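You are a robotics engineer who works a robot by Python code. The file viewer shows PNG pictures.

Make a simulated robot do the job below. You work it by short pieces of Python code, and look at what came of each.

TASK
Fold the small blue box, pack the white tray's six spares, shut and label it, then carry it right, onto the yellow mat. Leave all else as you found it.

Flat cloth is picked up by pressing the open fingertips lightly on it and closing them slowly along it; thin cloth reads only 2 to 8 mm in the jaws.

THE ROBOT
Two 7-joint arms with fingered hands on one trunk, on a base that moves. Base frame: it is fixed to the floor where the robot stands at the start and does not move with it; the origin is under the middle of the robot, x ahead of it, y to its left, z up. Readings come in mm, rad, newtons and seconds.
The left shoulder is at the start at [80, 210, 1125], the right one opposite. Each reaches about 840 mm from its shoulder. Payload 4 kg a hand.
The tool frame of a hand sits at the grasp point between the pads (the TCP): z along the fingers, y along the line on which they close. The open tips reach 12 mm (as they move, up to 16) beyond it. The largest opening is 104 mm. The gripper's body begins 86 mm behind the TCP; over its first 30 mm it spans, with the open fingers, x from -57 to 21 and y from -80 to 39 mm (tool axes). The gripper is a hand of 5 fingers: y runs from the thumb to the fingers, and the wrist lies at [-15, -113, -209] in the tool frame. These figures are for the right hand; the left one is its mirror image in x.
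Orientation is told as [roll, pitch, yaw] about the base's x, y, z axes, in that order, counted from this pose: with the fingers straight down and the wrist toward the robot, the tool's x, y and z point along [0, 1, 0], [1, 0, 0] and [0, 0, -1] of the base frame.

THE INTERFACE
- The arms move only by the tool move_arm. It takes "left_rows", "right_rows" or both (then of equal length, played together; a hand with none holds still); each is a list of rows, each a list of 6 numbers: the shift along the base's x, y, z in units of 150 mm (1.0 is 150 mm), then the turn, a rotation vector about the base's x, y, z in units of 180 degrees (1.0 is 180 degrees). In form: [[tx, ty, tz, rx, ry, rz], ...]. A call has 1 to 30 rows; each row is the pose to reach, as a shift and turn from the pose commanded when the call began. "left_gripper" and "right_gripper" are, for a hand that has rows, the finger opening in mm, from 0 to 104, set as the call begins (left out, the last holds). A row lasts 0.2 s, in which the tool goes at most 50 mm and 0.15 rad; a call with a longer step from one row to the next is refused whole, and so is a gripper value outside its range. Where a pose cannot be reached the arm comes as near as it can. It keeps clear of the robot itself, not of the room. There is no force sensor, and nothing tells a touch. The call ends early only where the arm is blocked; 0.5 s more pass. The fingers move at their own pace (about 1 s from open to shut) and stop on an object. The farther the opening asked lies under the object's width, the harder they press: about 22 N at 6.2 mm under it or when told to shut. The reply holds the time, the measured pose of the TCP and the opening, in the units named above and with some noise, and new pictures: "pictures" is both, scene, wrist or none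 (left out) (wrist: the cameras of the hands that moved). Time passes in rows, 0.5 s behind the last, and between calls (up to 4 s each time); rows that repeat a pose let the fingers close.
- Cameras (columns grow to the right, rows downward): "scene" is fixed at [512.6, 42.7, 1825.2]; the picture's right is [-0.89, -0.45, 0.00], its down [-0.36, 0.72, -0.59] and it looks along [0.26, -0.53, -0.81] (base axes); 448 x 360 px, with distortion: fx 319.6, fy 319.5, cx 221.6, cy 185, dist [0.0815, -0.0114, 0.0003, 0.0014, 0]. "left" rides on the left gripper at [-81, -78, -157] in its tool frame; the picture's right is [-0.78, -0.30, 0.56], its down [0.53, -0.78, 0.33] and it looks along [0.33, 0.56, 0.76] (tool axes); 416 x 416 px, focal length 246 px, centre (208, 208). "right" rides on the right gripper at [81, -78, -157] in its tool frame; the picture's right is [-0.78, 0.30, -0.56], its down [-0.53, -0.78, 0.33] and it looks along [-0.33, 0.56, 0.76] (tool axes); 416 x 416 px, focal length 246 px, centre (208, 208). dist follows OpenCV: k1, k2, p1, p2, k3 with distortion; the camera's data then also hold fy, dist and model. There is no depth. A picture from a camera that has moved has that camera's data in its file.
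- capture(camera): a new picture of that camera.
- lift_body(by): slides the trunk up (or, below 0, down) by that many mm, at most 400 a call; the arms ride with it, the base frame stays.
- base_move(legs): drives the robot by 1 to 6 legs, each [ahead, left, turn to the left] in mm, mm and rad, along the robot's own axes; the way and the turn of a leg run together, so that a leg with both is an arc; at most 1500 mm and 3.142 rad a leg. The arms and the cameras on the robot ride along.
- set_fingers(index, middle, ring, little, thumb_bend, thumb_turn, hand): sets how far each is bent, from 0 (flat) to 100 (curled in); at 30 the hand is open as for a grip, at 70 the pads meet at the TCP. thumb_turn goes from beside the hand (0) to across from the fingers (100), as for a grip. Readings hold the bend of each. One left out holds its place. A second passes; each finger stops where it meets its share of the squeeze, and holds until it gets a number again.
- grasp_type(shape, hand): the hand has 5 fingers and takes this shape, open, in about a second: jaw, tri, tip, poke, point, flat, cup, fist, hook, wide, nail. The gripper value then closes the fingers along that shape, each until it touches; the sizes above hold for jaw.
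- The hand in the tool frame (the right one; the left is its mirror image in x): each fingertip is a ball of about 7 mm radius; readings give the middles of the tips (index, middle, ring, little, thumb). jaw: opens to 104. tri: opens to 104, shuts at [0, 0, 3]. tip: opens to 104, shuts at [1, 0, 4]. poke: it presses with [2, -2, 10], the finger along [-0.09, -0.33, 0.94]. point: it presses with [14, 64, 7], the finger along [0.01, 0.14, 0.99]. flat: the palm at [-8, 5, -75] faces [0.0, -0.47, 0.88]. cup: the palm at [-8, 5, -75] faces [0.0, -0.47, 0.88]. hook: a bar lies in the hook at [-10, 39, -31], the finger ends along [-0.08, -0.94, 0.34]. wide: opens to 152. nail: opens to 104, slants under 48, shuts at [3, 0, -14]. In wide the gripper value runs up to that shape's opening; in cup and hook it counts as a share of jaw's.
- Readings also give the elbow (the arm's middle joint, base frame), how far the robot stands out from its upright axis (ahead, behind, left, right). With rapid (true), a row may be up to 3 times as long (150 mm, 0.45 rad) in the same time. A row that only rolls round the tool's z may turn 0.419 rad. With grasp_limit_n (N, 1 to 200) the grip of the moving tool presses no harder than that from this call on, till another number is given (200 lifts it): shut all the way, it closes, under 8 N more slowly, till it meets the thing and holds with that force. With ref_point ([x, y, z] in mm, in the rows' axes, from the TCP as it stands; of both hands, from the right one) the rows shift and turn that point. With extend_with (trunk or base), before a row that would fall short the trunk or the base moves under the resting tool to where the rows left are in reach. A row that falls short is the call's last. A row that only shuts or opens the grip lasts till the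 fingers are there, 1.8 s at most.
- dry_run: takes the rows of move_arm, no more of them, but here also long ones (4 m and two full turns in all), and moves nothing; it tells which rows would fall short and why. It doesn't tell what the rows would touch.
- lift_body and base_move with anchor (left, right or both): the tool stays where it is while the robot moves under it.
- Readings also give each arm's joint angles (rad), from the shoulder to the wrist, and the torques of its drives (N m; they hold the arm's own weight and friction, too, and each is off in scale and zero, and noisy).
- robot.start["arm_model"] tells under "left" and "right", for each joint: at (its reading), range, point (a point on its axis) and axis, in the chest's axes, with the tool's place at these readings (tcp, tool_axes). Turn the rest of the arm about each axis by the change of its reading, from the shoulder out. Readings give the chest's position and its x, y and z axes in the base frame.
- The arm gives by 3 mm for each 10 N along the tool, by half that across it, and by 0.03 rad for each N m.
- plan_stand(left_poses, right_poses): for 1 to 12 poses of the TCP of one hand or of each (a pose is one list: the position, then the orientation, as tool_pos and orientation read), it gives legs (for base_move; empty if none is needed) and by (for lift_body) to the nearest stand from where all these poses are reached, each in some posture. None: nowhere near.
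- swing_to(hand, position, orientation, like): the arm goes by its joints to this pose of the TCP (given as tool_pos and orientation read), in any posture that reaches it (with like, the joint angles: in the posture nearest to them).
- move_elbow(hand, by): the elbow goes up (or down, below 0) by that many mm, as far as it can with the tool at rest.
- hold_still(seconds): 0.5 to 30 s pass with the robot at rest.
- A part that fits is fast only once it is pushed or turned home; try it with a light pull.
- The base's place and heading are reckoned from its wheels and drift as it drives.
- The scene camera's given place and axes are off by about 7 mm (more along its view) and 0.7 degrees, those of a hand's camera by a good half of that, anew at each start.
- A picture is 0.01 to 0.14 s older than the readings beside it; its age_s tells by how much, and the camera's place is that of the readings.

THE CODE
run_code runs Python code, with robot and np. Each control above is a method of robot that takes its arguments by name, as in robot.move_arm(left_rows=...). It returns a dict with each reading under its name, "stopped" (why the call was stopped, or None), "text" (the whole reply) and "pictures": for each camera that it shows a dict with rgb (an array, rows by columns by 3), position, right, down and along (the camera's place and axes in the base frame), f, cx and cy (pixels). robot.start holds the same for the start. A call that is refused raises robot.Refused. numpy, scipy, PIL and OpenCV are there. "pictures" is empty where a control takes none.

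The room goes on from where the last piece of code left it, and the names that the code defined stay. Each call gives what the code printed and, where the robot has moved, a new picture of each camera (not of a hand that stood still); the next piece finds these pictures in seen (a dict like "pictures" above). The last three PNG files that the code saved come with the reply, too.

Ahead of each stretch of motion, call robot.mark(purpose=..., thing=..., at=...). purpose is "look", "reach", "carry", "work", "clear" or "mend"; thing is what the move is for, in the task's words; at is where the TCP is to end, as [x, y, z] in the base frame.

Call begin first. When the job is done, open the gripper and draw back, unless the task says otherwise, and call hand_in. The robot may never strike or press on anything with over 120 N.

Request:
begin()

```text
The code runs in /workdir/runs/start0.
time_s: 0.0
left_tool_pos: [577.9, 21.7, 1001.0]
left_orientation: [0.002, 0.0, -0.001]
left_finger_gap: 103.7
left_shape: jaw
left_bend: [30.0, 30.0, 30.0, 30.0, 30.0, 97.0]
left_fingertips: [[-5.4, 58.2, 3.1], [11.2, 58.6, 4.3], [28.7, 59.6, -0.3], [42.6, 56.9, -20.0], [0.2, -58.5, 2.7]]
left_joint angles: [-0.367, 1.065, -0.084, 1.428, -0.19, -1.888, 0.314]
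left_joint torques: [-0.05, 12.91, -0.26, 3.78, -0.1, 0.89, -0.05]
left_elbow: [314.5, 123.4, 961.7]
right_tool_pos: [444.4, -390.7, 1013.4]
right_orientation: [0.001, 0.002, 0.0]
right_finger_gap: 103.6
right_shape: jaw
right_bend: [30.0, 30.0, 30.0, 30.0, 30.0, 97.0]
right_fingertips: [[5.7, 58.0, 2.8], [-10.6, 58.1, 3.9], [-28.4, 59.0, -0.4], [-43.1, 56.8, -19.2], [-0.8, -59.1, 2.0]]
right_joint angles: [1.019, 1.019, -0.429, 1.843, 0.855, -2.014, 0.017]
right_joint torques: [0.04, 13.02, 2.28, 0.44, 0.0, 0.97, 0.05]
right_elbow: [203.8, -423.6, 954.3]
trunk travel left (down, up): [-500.0, 340.0]
robot x, y, heading: [1.8, -0.2, 0.002]
stands out: [654.0, 270.0, 292.0, 495.0]
chest position: [3.0, -0.8, 1123.6]
chest axes: [[1.0, 0.0, -0.0027], [0.0, 1.0, 0.0013], [0.0027, -0.0013, 1.0]]
at 0 s; pictures: scene, right, left
```

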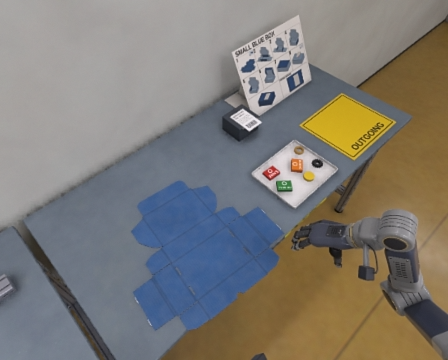

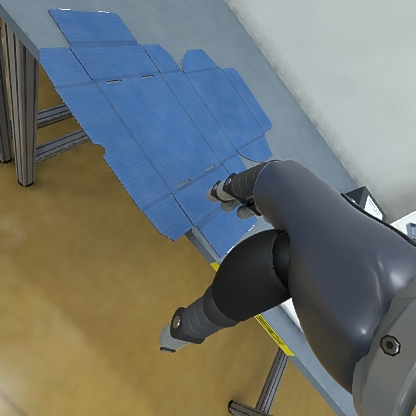

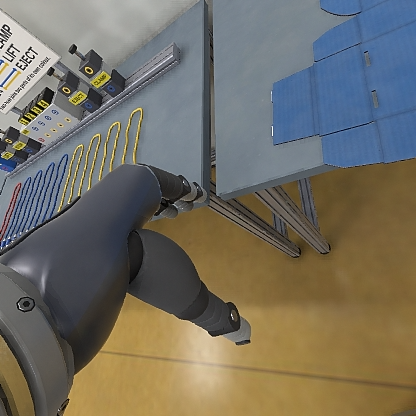

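```python
import json
from PIL import Image
s=robot.start
for k,v in s.items():
    if k not in('pictures','text'): print(k, v)
for c,p in s['pictures'].items():
    print(c,{k:(v if k!='rgb' else v.shape) for k,v in p.items()})
im=Image.fromarray(s['pictures']['scene']['rgb'])
im.resize((1344,1080),Image.LANCZOS).save('a.png')
im.crop((215,5,325,145)).resize((880,1120),Image.LANCZOS).save('b.png')
Image.fromarray(s['pictures']['right']['rgb']).resize((1248,1248),Image.LANCZOS).save('c.png')
```

```text
stopped None
time_s 0.0
left_tool_pos [577.9, 21.7, 1001.0]
left_orientation [0.002, 0.0, -0.001]
left_finger_gap 103.7
left_shape jaw
left_bend [30.0, 30.0, 30.0, 30.0, 30.0, 97.0]
left_fingertips [[-5.4, 58.2, 3.1], [11.2, 58.6, 4.3], [28.7, 59.6, -0.3], [42.6, 56.9, -20.0], [0.2, -58.5, 2.7]]
left_joint angles [-0.367, 1.065, -0.084, 1.428, -0.19, -1.888, 0.314]
left_joint torques [-0.05, 12.91, -0.26, 3.78, -0.1, 0.89, -0.05]
left_elbow [314.5, 123.4, 961.7]
right_tool_pos [444.4, -390.7, 1013.4]
right_orientation [0.001, 0.002, 0.0]
right_finger_gap 103.6
right_shape jaw
right_bend [30.0, 30.0, 30.0, 30.0, 30.0, 97.0]
right_fingertips [[5.7, 58.0, 2.8], [-10.6, 58.1, 3.9], [-28.4, 59.0, -0.4], [-43.1, 56.8, -19.2], [-0.8, -59.1, 2.0]]
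right_joint angles [1.019, 1.019, -0.429, 1.843, 0.855, -2.014, 0.017]
right_joint torques [0.04, 13.02, 2.28, 0.44, 0.0, 0.97, 0.05]
right_elbow [203.8, -423.6, 954.3]
trunk travel left (down, up) [-500.0, 340.0]
robot x, y, heading [1.8, -0.2, 0.002]
stands out [654.0, 270.0, 292.0, 495.0]
chest position [3.0, -0.8, 1123.6]
chest axes [[1.0, 0.0, -0.0027], [0.0, 1.0, 0.0013], [0.0027, -0.0013, 1.0]]
arm_model {'left': {'at': [-0.36582, 1.06517, -0.08395, 1.4275, -0.18989, -1.8881, 0.31381], 'range': [[-1.8675, 1.8675], [-1.15192, 2.16421], [-2.56563, 2.56563], [0.03491, 2.56563], [-2.86234, 2.86234], [-2.00713, 2.00713], [-3.00197, 3.00197]], 'point': [[76.8, 211.6, 70.0], [77.0, 211.5, 0.0], [150.6, 183.3, -43.3], [314.1, 122.4, -161.9], [350.0, 99.9, -73.5], [458.3, 40.3, 88.8], [500.7, 40.2, 33.0]], 'axis': [[-0.0027, 0.0013, 1.0], [-0.3578, -0.9338, 0.0003], [-0.8183, 0.3137, 0.4816], [-0.3942, -0.9161, -0.0732], [-0.5308, 0.292, -0.7956], [-0.2456, -0.9515, -0.1854], [-0.6051, 0.001, 0.7962]], 'slides': [False, False, False, False, False, False, False], 'tcp': [572.7, 25.0, -120.0], 'tool_axes': [[-0.0002, 1.0, -0.0015], [1.0, 0.0002, 0.0041], [0.0041, -0.0015, -1.0]]}, 'right': {'at': [1.01962, 1.01962, -0.42918, 1.84307, 0.85486, -2.01428, 0.01676], 'range': [[-1.8675, 1.8675], [-1.15192, 2.16421], [-2.56563, 2.56563], [0.03491, 2.56563], [-2.86234, 2.86234], [-2.00713, 2.00713], [-3.00197, 3.00197]], 'point': [[76.8, -208.4, 70.6], [77.0, -208.5, 0.6], [117.2, -273.9, -46.3], [199.2, -422.7, -171.4], [231.4, -406.2, -80.2], [325.1, -403.0, 100.9], [367.5, -403.0, 45.2]], 'axis': [[0.0027, -0.0013, -1.0], [-0.8519, -0.5237, -0.0016], [0.4476, -0.7265, -0.5215], [-0.6615, -0.6614, 0.3536], [0.4592, 0.0156, 0.8882], [0.0132, -0.9999, 0.0108], [0.6053, -0.0006, -0.796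]], 'slides': [False, False, False, False, False, False, False], 'tcp': [439.5, -388.2, -107.8], 'tool_axes': [[0.0001, 1.0, -0.0006], [1.0, -0.0001, 0.0044], [0.0044, -0.0006, -1.0]]}}
scene {'position': array([ 512.6,   42.7, 1825.2]), 'right': array([-0.8949, -0.4463,  0.    ]), 'down': array([-0.3612,  0.7242, -0.5875]), 'along': array([ 0.2622, -0.5257, -0.8092]), 'f': 319.6, 'cx': 221.6, 'cy': 185.0, 'fy': 319.5, 'dist': array([ 0.0815, -0.0114,  0.0003,  0.0014,  0.    ]), 'model': 'radial', 'age_s': 0.042, 'rgb': (360, 448, 3)}
right {'position': array([ 366.3, -312.1, 1170.5]), 'right': array([ 0.2961, -0.7775,  0.5548]), 'down': array([-0.7777, -0.5335, -0.3325]), 'along': array([ 0.5544, -0.333 , -0.7627]), 'f': 245.5, 'cx': 208.0, 'cy': 208.0, 'age_s': 0.047, 'rgb': (416, 416, 3)}
left {'position': array([ 500.5,  -57.9, 1161. ]), 'right': array([-0.2953, -0.7755, -0.558 ]), 'down': array([-0.7776,  0.5345, -0.3311]), 'along': array([ 0.5551,  0.3361, -0.7609]), 'f': 245.5, 'cx': 208.0, 'cy': 208.0, 'age_s': 0.037, 'rgb': (416, 416, 3)}
at 0 s; pictures: a.png, b.png, c.png
```

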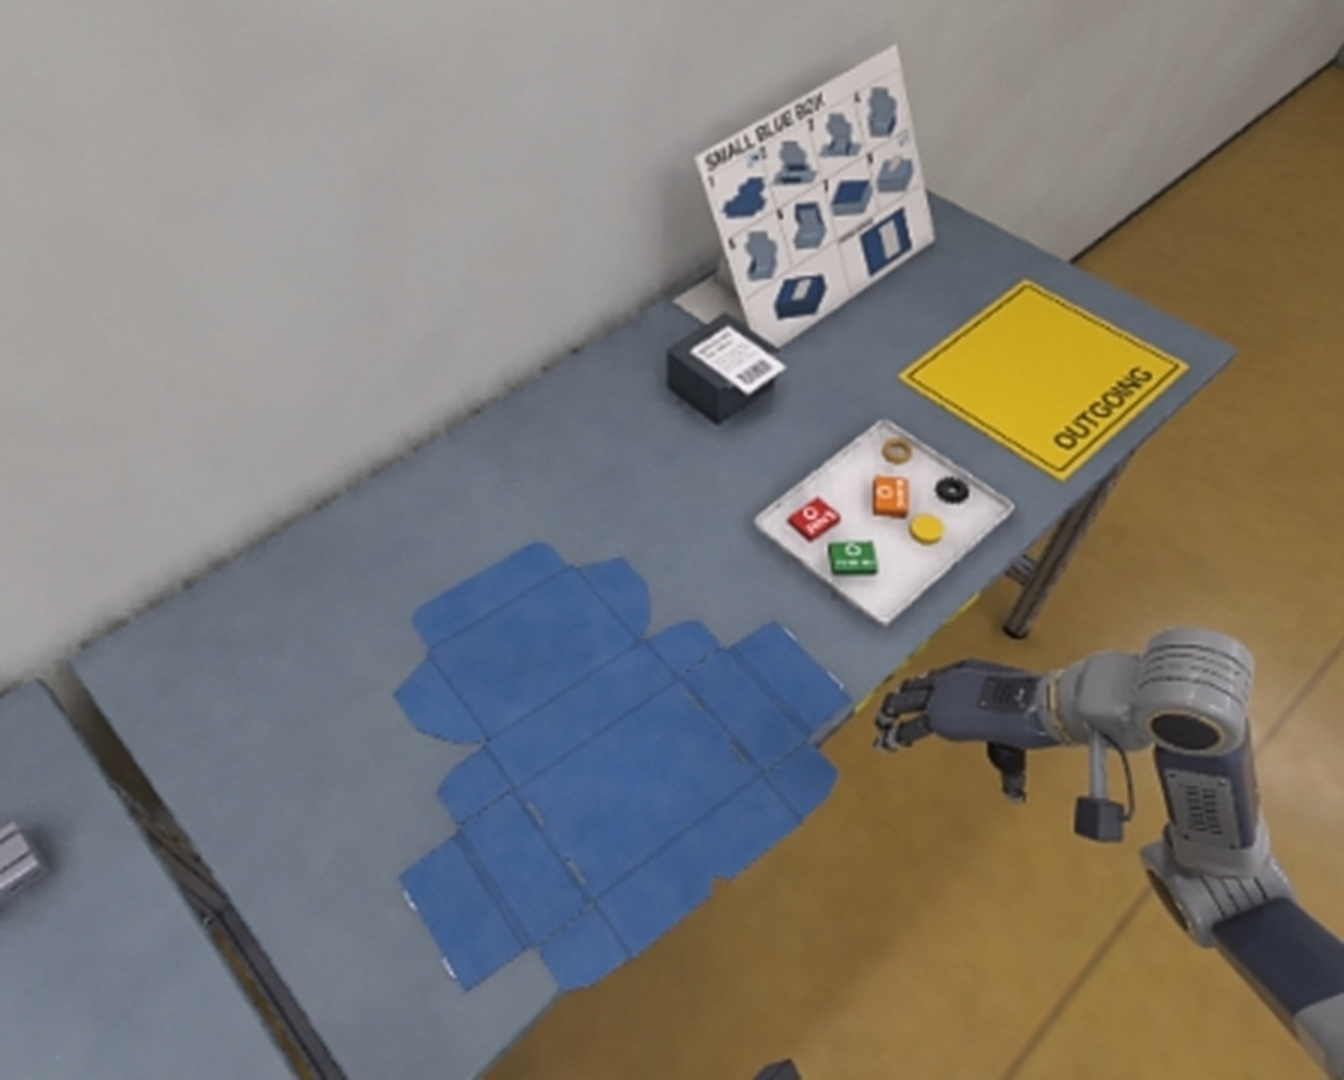

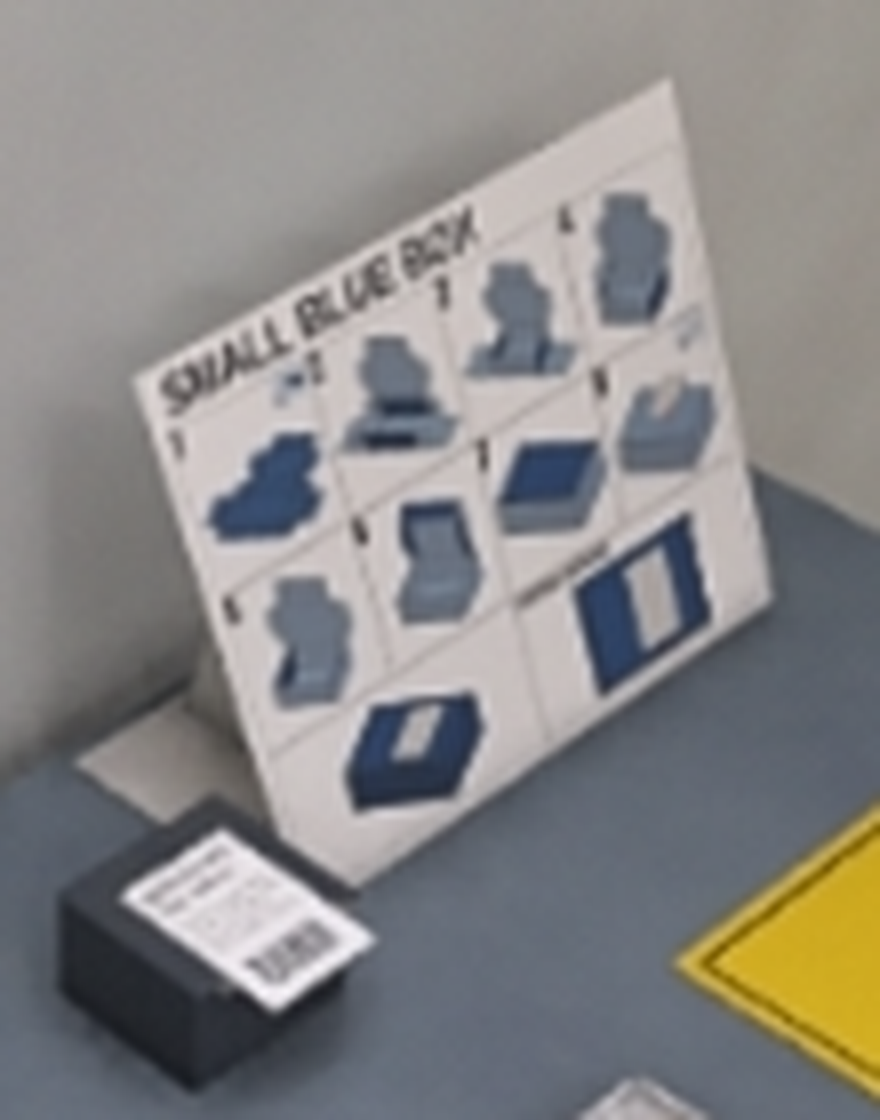

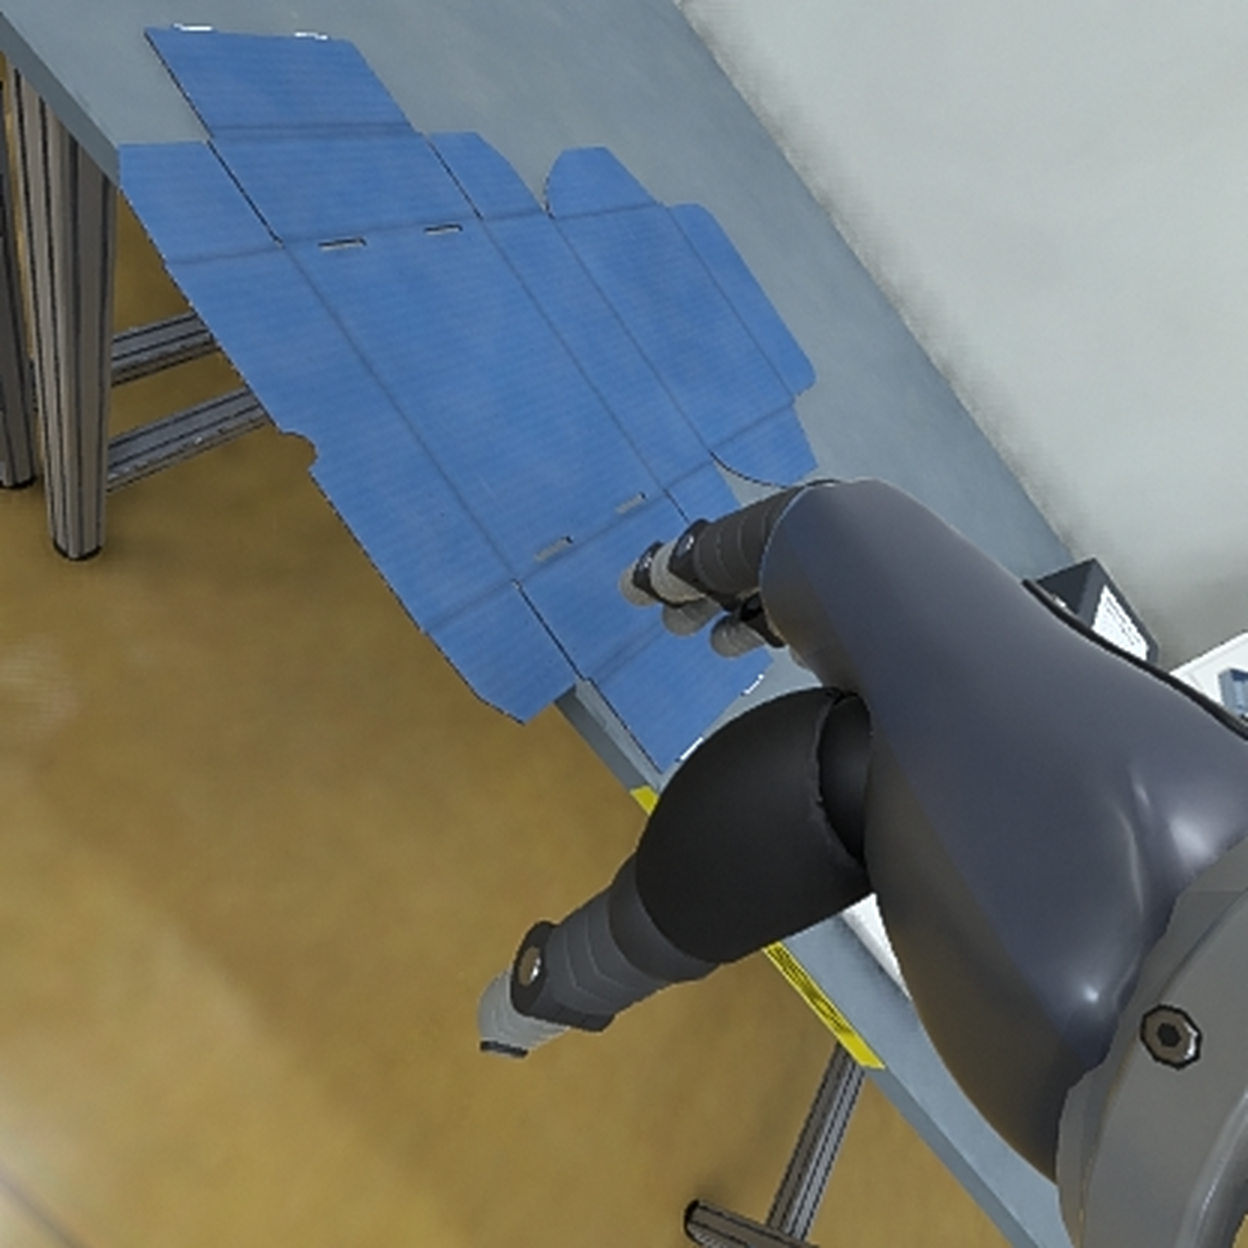

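```python
import cv2
from scipy.spatial.transform import Rotation as Rot
np.set_printoptions(precision=1,suppress=True,linewidth=160)
def camK(p):
    K=np.array([[p['f'],0,p['cx']],[0,p.get('fy',p['f']),p['cy']],[0,0,1.]])
    d=np.array(p.get('dist',np.zeros(5)),float)
    R=np.array([p['right'],p['down'],p['along']],float)
    return K,d,R,np.array(p['position'],float)
def ray(p,uv):
    K,d,R,o=camK(p)
    n=cv2.undistortPoints(np.array([[uv]],float),K,d)[0,0]
    v=R.T@np.array([n[0],n[1],1.]); return o,v/np.linalg.norm(v)
def onz(p,uv,z):
    o,v=ray(p,uv); return o+v*(z-o[2])/v[2]
def proj(p,P):
    K,d,R,o=camK(p)
    P=np.atleast_2d(np.array(P,float)); q=(P-o)@R.T
    uv,_=cv2.projectPoints(q,np.zeros(3),np.zeros(3),K,d); return uv[:,0]
def tri(*obs):
    A=np.zeros((3,3));b=np.zeros(3);rs=[]
    for p,uv in obs:
        o,v=ray(p,uv);M=np.eye(3)-np.outer(v,v);A+=M;b+=M@o;rs.append((M,o))
    X=np.linalg.solve(A,b); return X,[round(float(np.linalg.norm(M@(X-o))),1) for M,o in rs]
S0=s['pictures']['scene'];R0=s['pictures']['right'];L0=s['pictures']['left']
def u3(x,y): return ((x+.5)/3-.5,(y+.5)/3-.5)
for a,b in [((468,991),(146,30)),((401,877),(353,42)),((592,902),(282,243)),((765,772),(516,582)),((515,790),(482,217)),((850,697),(661,770)),((630,958),(168,263)),((803,818),(425,631)),((643,638),(711,453)),((484,742),(549,212))]:
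    print(tri((S0,u3(*a)),(R0,u3(*b))))
Image.fromarray(L0['rgb']).resize((1248,1248),Image.LANCZOS).save('a.png')
```

```text
(array([778.2, -62.4, 815.9]), [1.3, 1.3])
(array([ 901.6, -122.7,  815.4]), [0.6, 0.6])
(array([ 710.6, -186. ,  816.3]), [2.4, 2.4])
(array([ 607.7, -394.9,  814. ]), [2.2, 2.2])
(array([ 845.8, -253.9,  816.2]), [0.5, 0.5])
(array([ 556.4, -531.2,  804.8]), [1.5, 1.5])
(array([ 651.8, -157.6,  814.3]), [1.5, 1.5])
(array([ 550. , -363.9,  814.6]), [3.2, 3.2])
(array([ 808.8, -486.3,  815.8]), [2.8, 2.8])
(array([ 908.3, -287. ,  813.6]), [1.2, 1.2])
at 0 s; pictures: a.png
```

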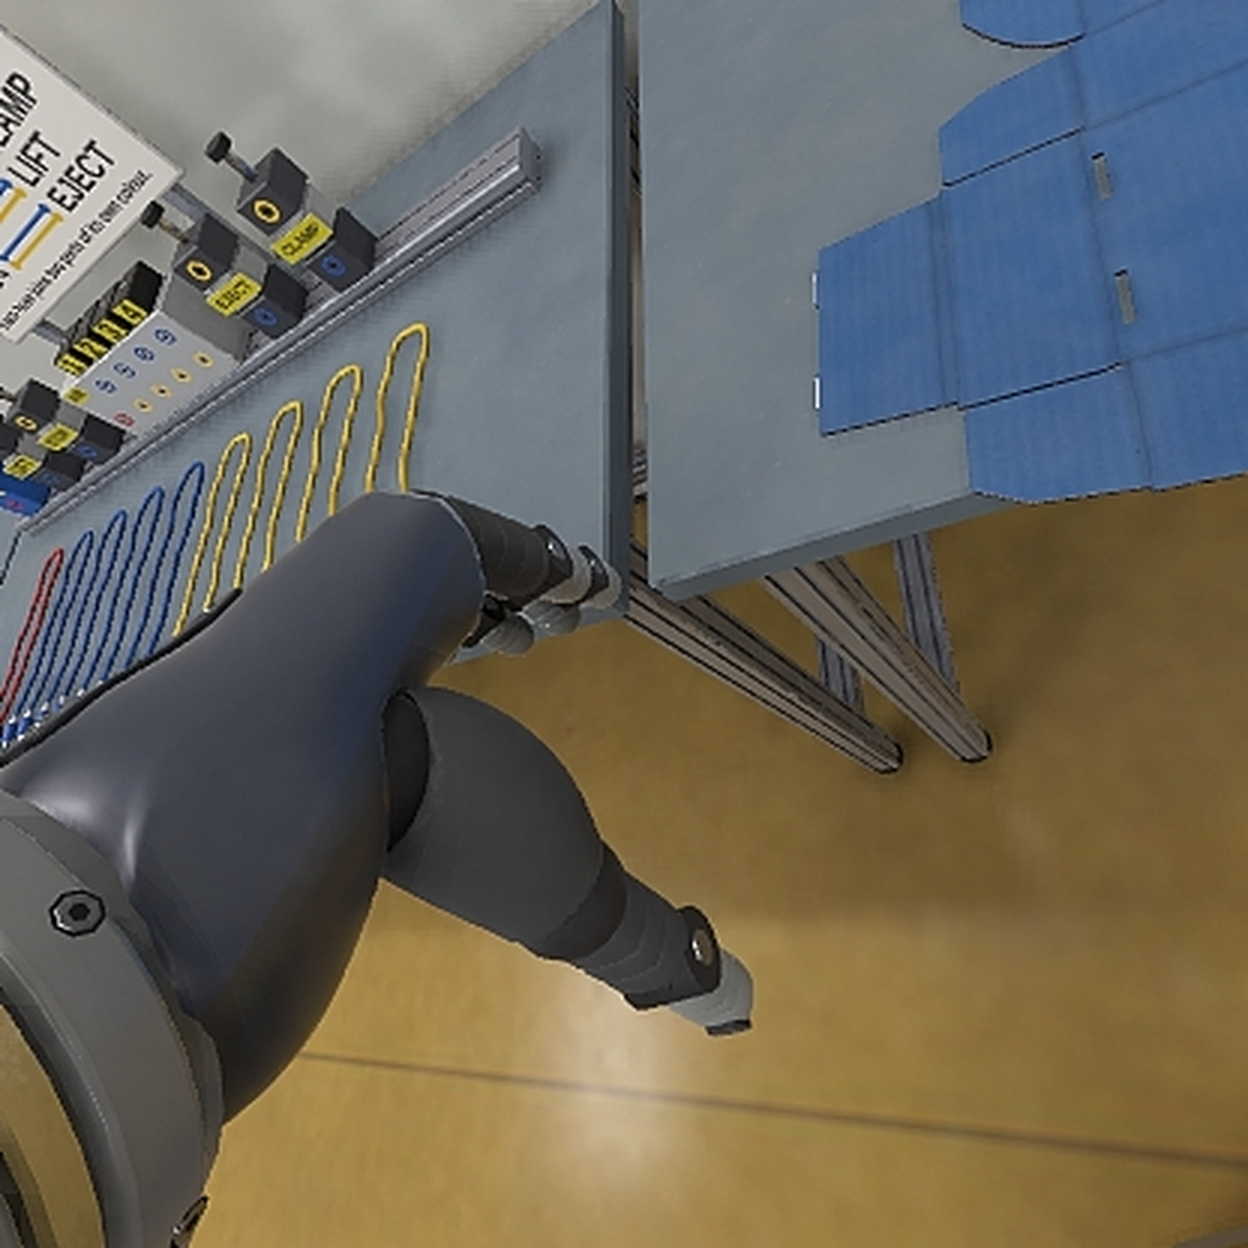

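```python
def avg(cam,n=8):
    ps=[robot.capture(camera=cam)['pictures'][cam] for _ in range(n)]
    p=dict(ps[0]); p['rgb']=np.mean([q['rgb'].astype(float) for q in ps],0).round().astype(np.uint8)
    for k in('position','right','down','along'): p[k]=np.mean([q[k] for q in ps],0)
    return p
def ortho(p,O,ex,ey,xr,yr,sc=2,grid=50):
    # picture: right = ex, up = ey
    O,ex,ey=map(lambda a:np.array(a,float),(O,ex,ey))
    xs=np.arange(xr[0],xr[1],1/sc);ys=np.arange(yr[1],yr[0],-1/sc)
    X,Y=np.meshgrid(xs,ys);P=O+X[...,None]*ex+Y[...,None]*ey
    K,d,R,o=camK(p);q=(P-o)@R.T
    x=q[...,0]/q[...,2];y=q[...,1]/q[...,2];r2=x*x+y*y
    k=1+d[0]*r2+d[1]*r2*r2
    xd=x*k+2*d[2]*x*y+d[3]*(r2+2*x*x);yd=y*k+d[2]*(r2+2*y*y)+2*d[3]*x*y
    u=K[0,0]*xd+K[0,2];v=K[1,1]*yd+K[1,2];u[q[...,2]<=0]=-9
    im=cv2.remap(p['rgb'],u.astype(np.float32),v.astype(np.float32),cv2.INTER_CUBIC)
    if grid:
        for gx in np.arange(np.ceil(xr[0]/grid)*grid,xr[1],grid):
            c=int((gx-xr[0])*sc);cv2.putText(im,str(int(gx)),(c+2,12),0,.4,(255,255,0),1)
            for gy in np.arange(np.ceil(yr[0]/grid)*grid,yr[1],grid):
                r=int((yr[1]-gy)*sc);cv2.drawMarker(im,(c,r),(255,255,0),cv2.MARKER_CROSS,7,1)
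        for gy in np.arange(np.ceil(yr[0]/grid)*grid,yr[1],grid):
            r=int((yr[1]-gy)*sc);cv2.putText(im,str(int(gy)),(2,r-2),0,.4,(255,255,0),1)
    return im
def save(im,n): Image.fromarray(im).save(n)
def crop(p,box,k,n): 
    im=Image.fromarray(p['rgb']).crop(box); im.resize((im.width*k,im.height*k),Image.LANCZOS).save(n)
SA=avg('scene',12);RA=avg('right');LA=avg('left')
print(robot.capture(camera='scene')['time_s'])
save(ortho(SA,[0,0,814],[0,-1,0],[1,0,0],(-200,1400),(100,1250),.9,100),'a.png')
crop(SA,(225,8,320,120),11,'b.png')
```

```text
Traceback (most recent call last):
  File "code3", line 29, in <module>
    print(robot.capture(camera='scene')['time_s'])
          ~~~~~~~~~~~~~~~~~~~~~~~~~~~~~^^^^^^^^^^
KeyError: 'time_s'
at 0 s; pictures: none, as the robot has not moved
```

```python
print(robot.capture(camera='scene')['text'])
save(ortho(SA,[0,0,814],[0,-1,0],[1,0,0],(-200,1400),(100,1250),.9,100),'a.png')
crop(SA,(225,8,320,120),11,'b.png')
```

```text
taken
at 0 s; pictures: a.png, b.png
```

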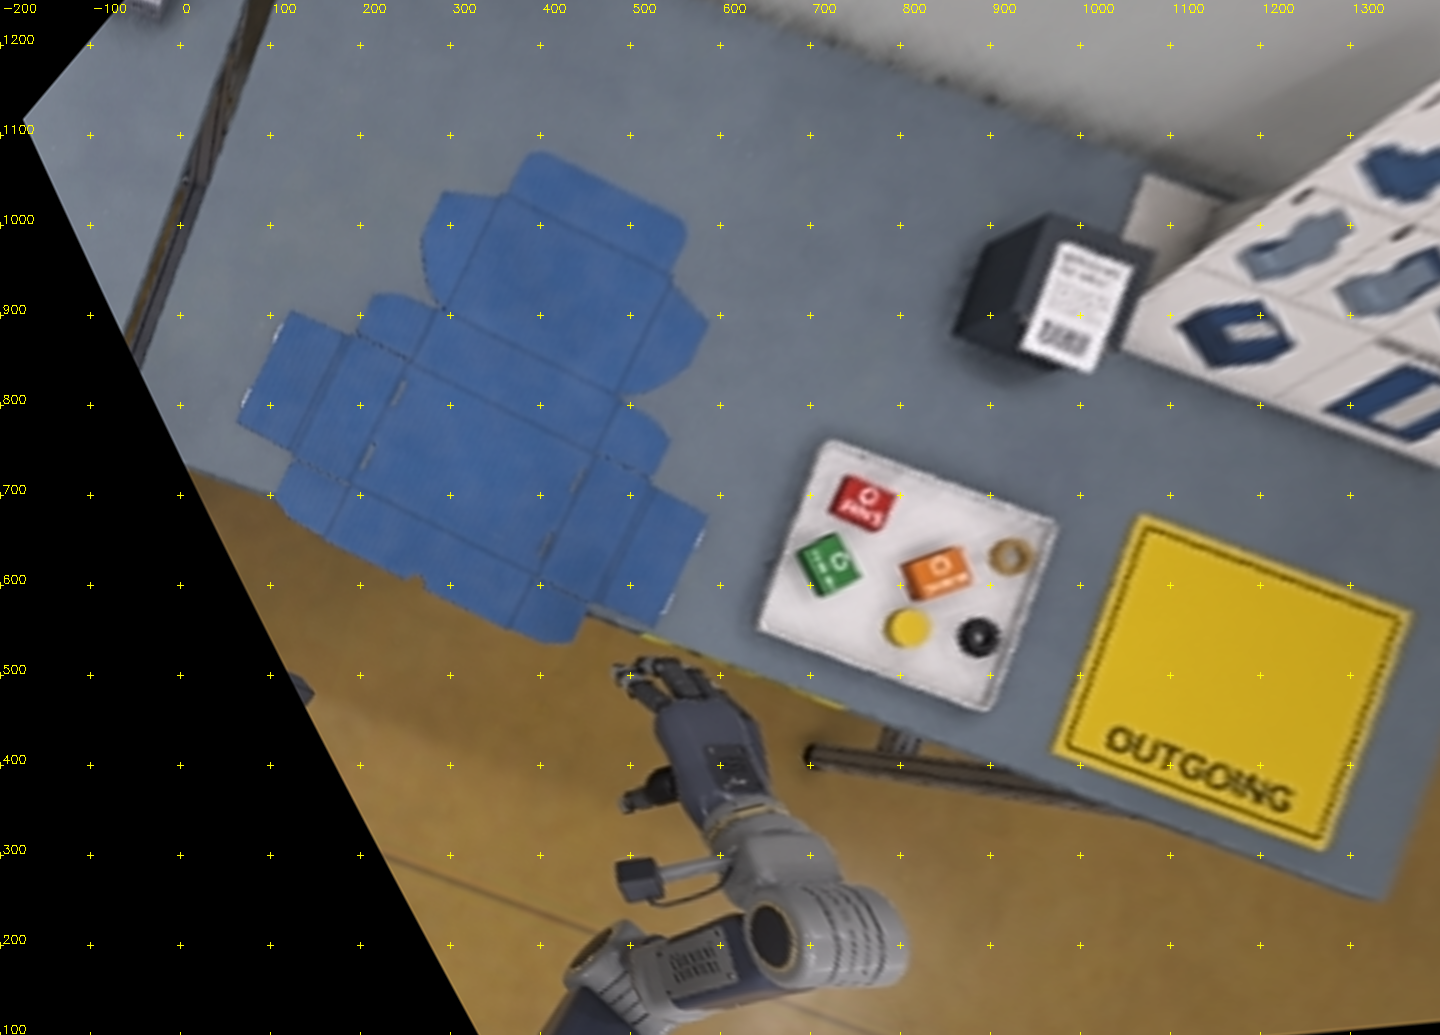

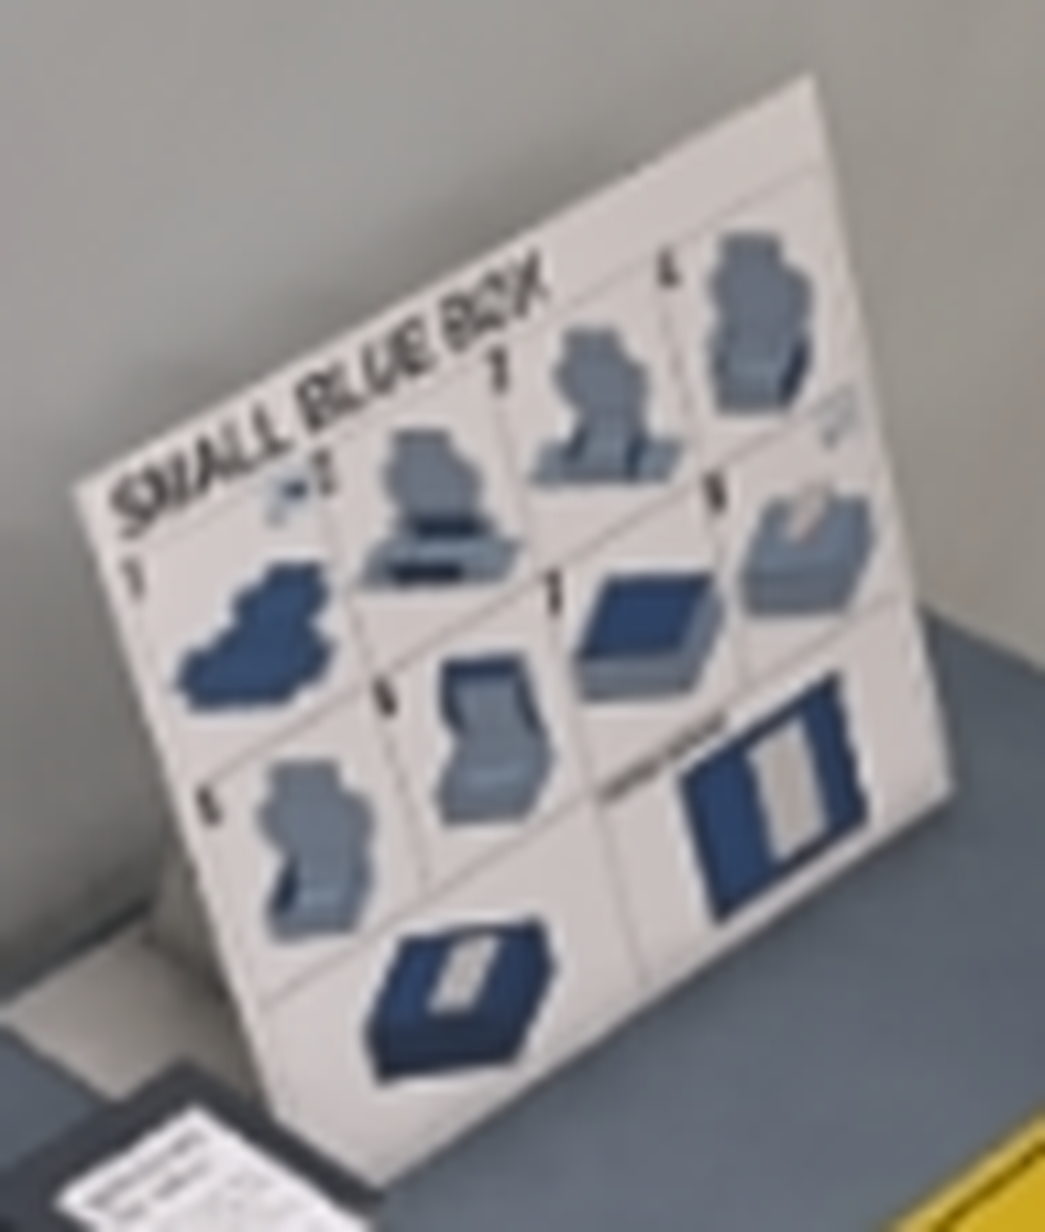

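```python
a=np.radians(-26.4); ev=np.array([np.cos(a),np.sin(a),0]); eu=np.array([np.sin(a),-np.cos(a),0])
C=np.array([726.5,-324.5,815.])
save(ortho(SA,C,eu,ev,(-300,300),(-180,380),2.2,50),'a.png')
save(ortho(RA,C,eu,ev,(-300,300),(-180,380),2.2,50),'b.png')
save(ortho(LA,C,eu,ev,(-300,0),(-180,220),3,50),'c.png')
```

```text
at 0 s; pictures: a.png, b.png, c.png
```

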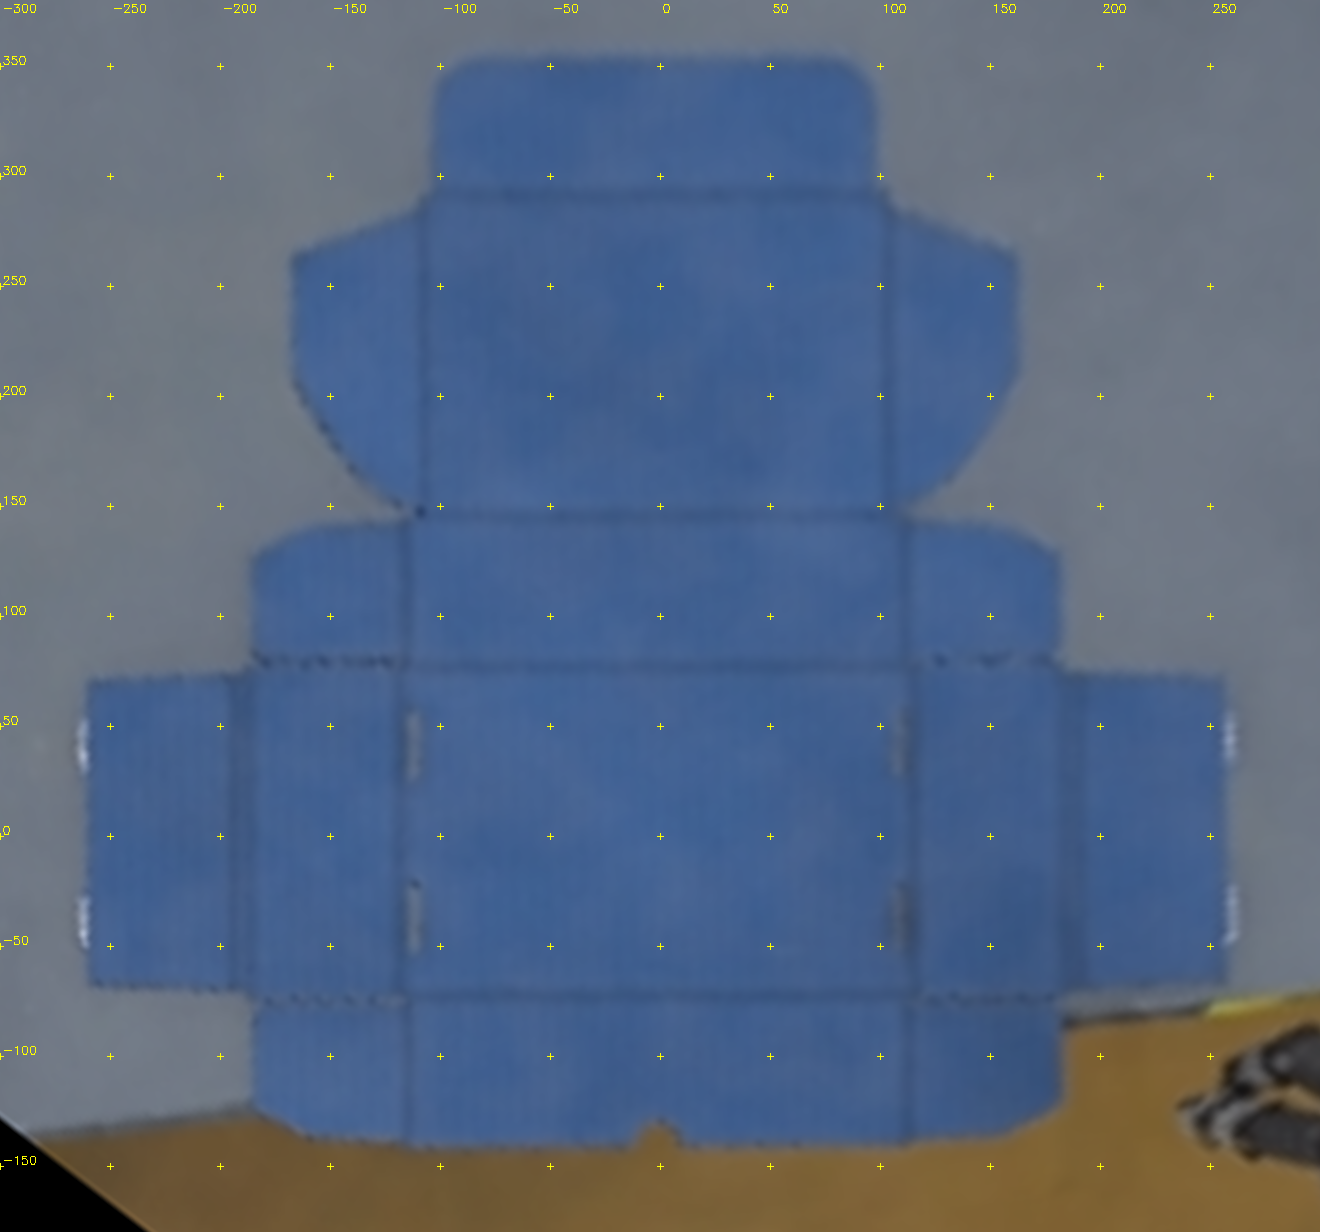

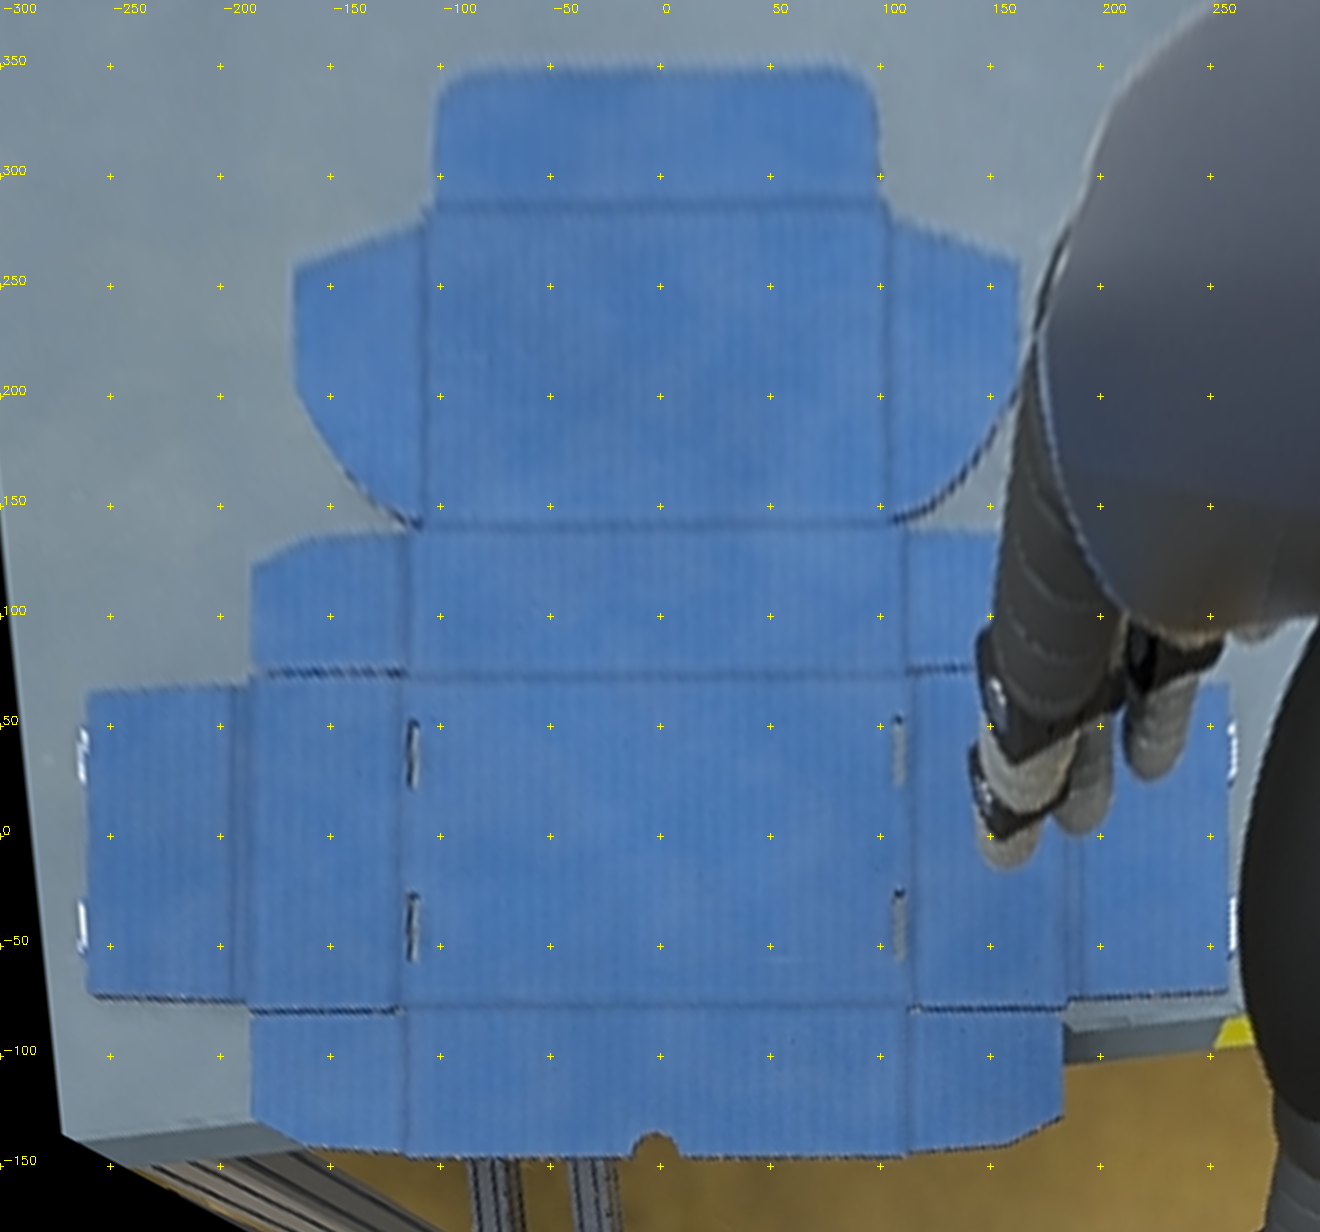

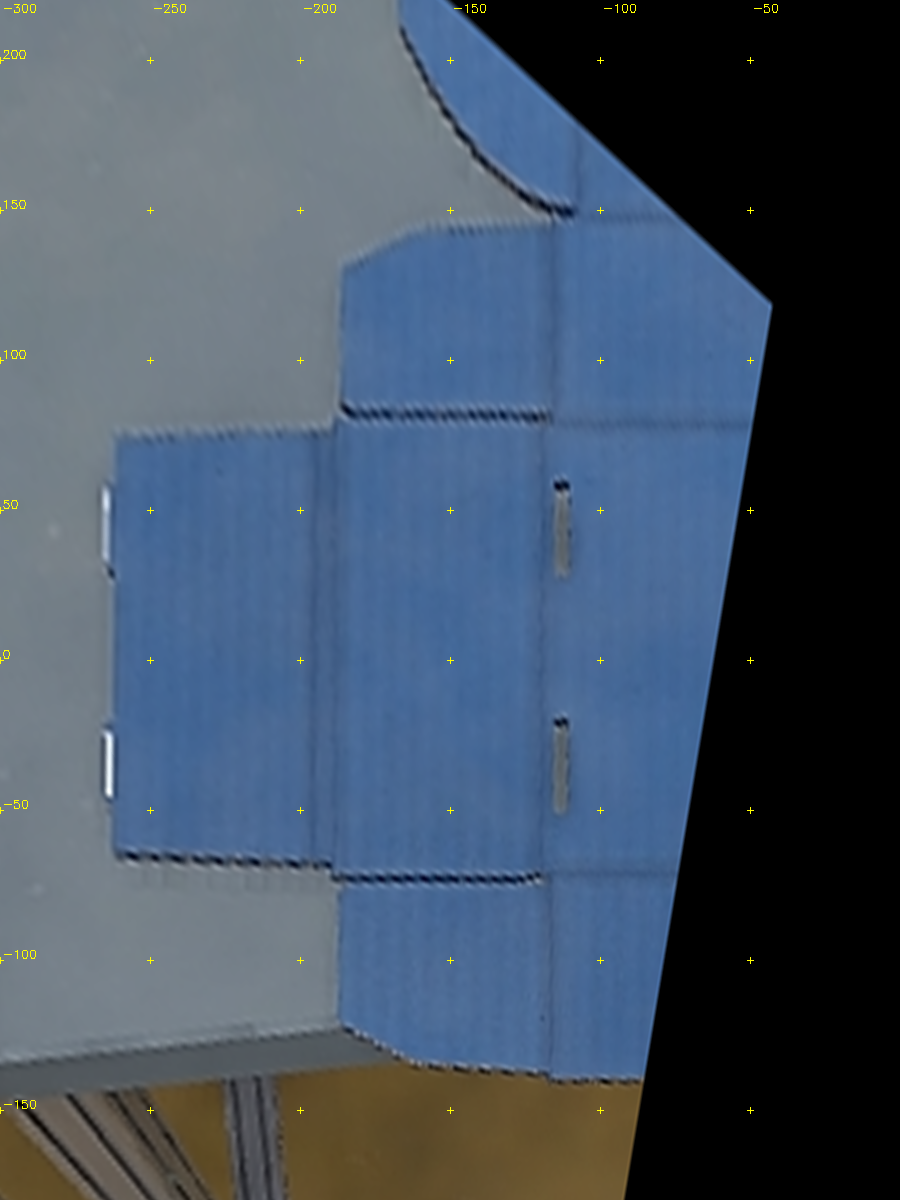

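```python
from scipy.optimize import least_squares
AM=s['arm_model']
RD=np.array([[0,1,0],[1,0,0],[0,0,-1.]]).T
def Rof(o): return Rot.from_euler('xyz',o).as_matrix()@RD
def oof(R): return Rot.from_matrix(R@RD.T).as_euler('xyz')
def fk(h,q):
    m=AM[h];R=np.eye(3);t=np.zeros(3);pts=[]
    for i in range(7):
        p=np.array(m['point'][i]);a=np.array(m['axis'][i]);a=a/np.linalg.norm(a)
        pts.append(R@p+t)
        Ri=Rot.from_rotvec(a*(q[i]-m['at'][i])).as_matrix()
        t=R@(p-Ri@p)+t;R=R@Ri
    return R@np.array(m['tcp'])+t,R@np.array(m['tool_axes']).T,pts
def ik(h,P,R,q0=None):
    rg=np.array(AM[h]['range']);mid=rg.mean(1);hw=(rg[:,1]-rg[:,0])/2
    q0=np.clip(np.array(AM[h]['at'] if q0 is None else q0),rg[:,0]+1e-3,rg[:,1]-1e-3)
    def f(q):
        p,r,_=fk(h,q);return np.r_[p-P,200*Rot.from_matrix(r@R.T).as_rotvec(),1.0*((q-mid)/hw)**3]
    r=least_squares(f,q0,bounds=(rg[:,0],rg[:,1]),max_nfev=60)
    return r.x,np.linalg.norm(r.fun[:6]),np.min(hw-abs(r.x-mid))
def Rh(yaw,pitch=0,roll=0):
    # in a frame with x ahead, y left; pitch<0: fingers forward
    return Rot.from_euler('ZYX',[yaw,pitch,roll],degrees=True).as_matrix()@RD
FT=np.array([10,104,-20.])
keys=[('left',(-50,0,8),Rh(-60),0),('left',(-50,-15,8),Rh(-10,-12),0),('right',(90,170,10),Rh(90),FT),('right',(90,45,75),Rh(90),FT),('right',(60,-125,-12),Rh(30),FT),('right',(170,-55,-12),Rh(10),FT),('right',(120,-55,130),Rh(10),FT),('right',(113,0,35),Rh(90),0),('right',(470,160,10),Rh(0),0),('right',(0,0,30),Rh(0),0)]
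for D in(520,580,640):
  for H in(1125,1225,1300):
    out=[]
    for h,(u,v,w),R,off in keys:
        P=np.array([D+v,-u,815+w-H])-R@(np.zeros(3)+off)
        q,e,mg=ik(h,P,R);out.append('%4.2f'%mg if e<2 else 'X%3d'%e)
    print(D,H,out)
crop(RA,(140,140,330,370),5,'a.png');crop(SA,(280,200,410,300),9,'b.png')
```

```text
520 1125 ['0.56', '0.70', 'X 35', '0.50', '0.22', '0.32', '0.17', '0.48', '0.48', '0.43']
520 1225 ['0.71', '0.90', 'X 52', '0.56', '0.50', '0.58', '0.24', '0.66', '0.15', '0.63']
520 1300 ['0.95', '1.12', 'X 71', '0.51', '0.65', '0.79', '0.40', '0.74', 'X 17', '0.85']
580 1125 ['0.60', '0.77', 'X 74', '0.32', '0.39', '0.50', '0.35', '0.56', 'X 16', '0.59']
580 1225 ['0.83', '1.08', 'X 90', '0.00', '0.64', '0.74', '0.40', '0.60', 'X 34', '0.74']
580 1300 ['0.78', '1.20', 'X110', 'X 14', '0.83', '0.97', '0.57', '0.46', 'X 57', '0.96']
640 1125 ['0.68', '0.86', 'X113', 'X 27', '0.54', '0.60', '0.49', '0.34', 'X 55', '0.74']
640 1225 ['0.61', '1.16', 'X130', 'X 37', '0.81', '0.91', '0.62', '0.00', 'X 75', '0.89']
640 1300 ['0.27', '0.94', 'X150', 'X 51', '1.04', '1.15', '0.70', 'X 18', 'X 99', '0.68']
at 0 s; pictures: a.png, b.png
```

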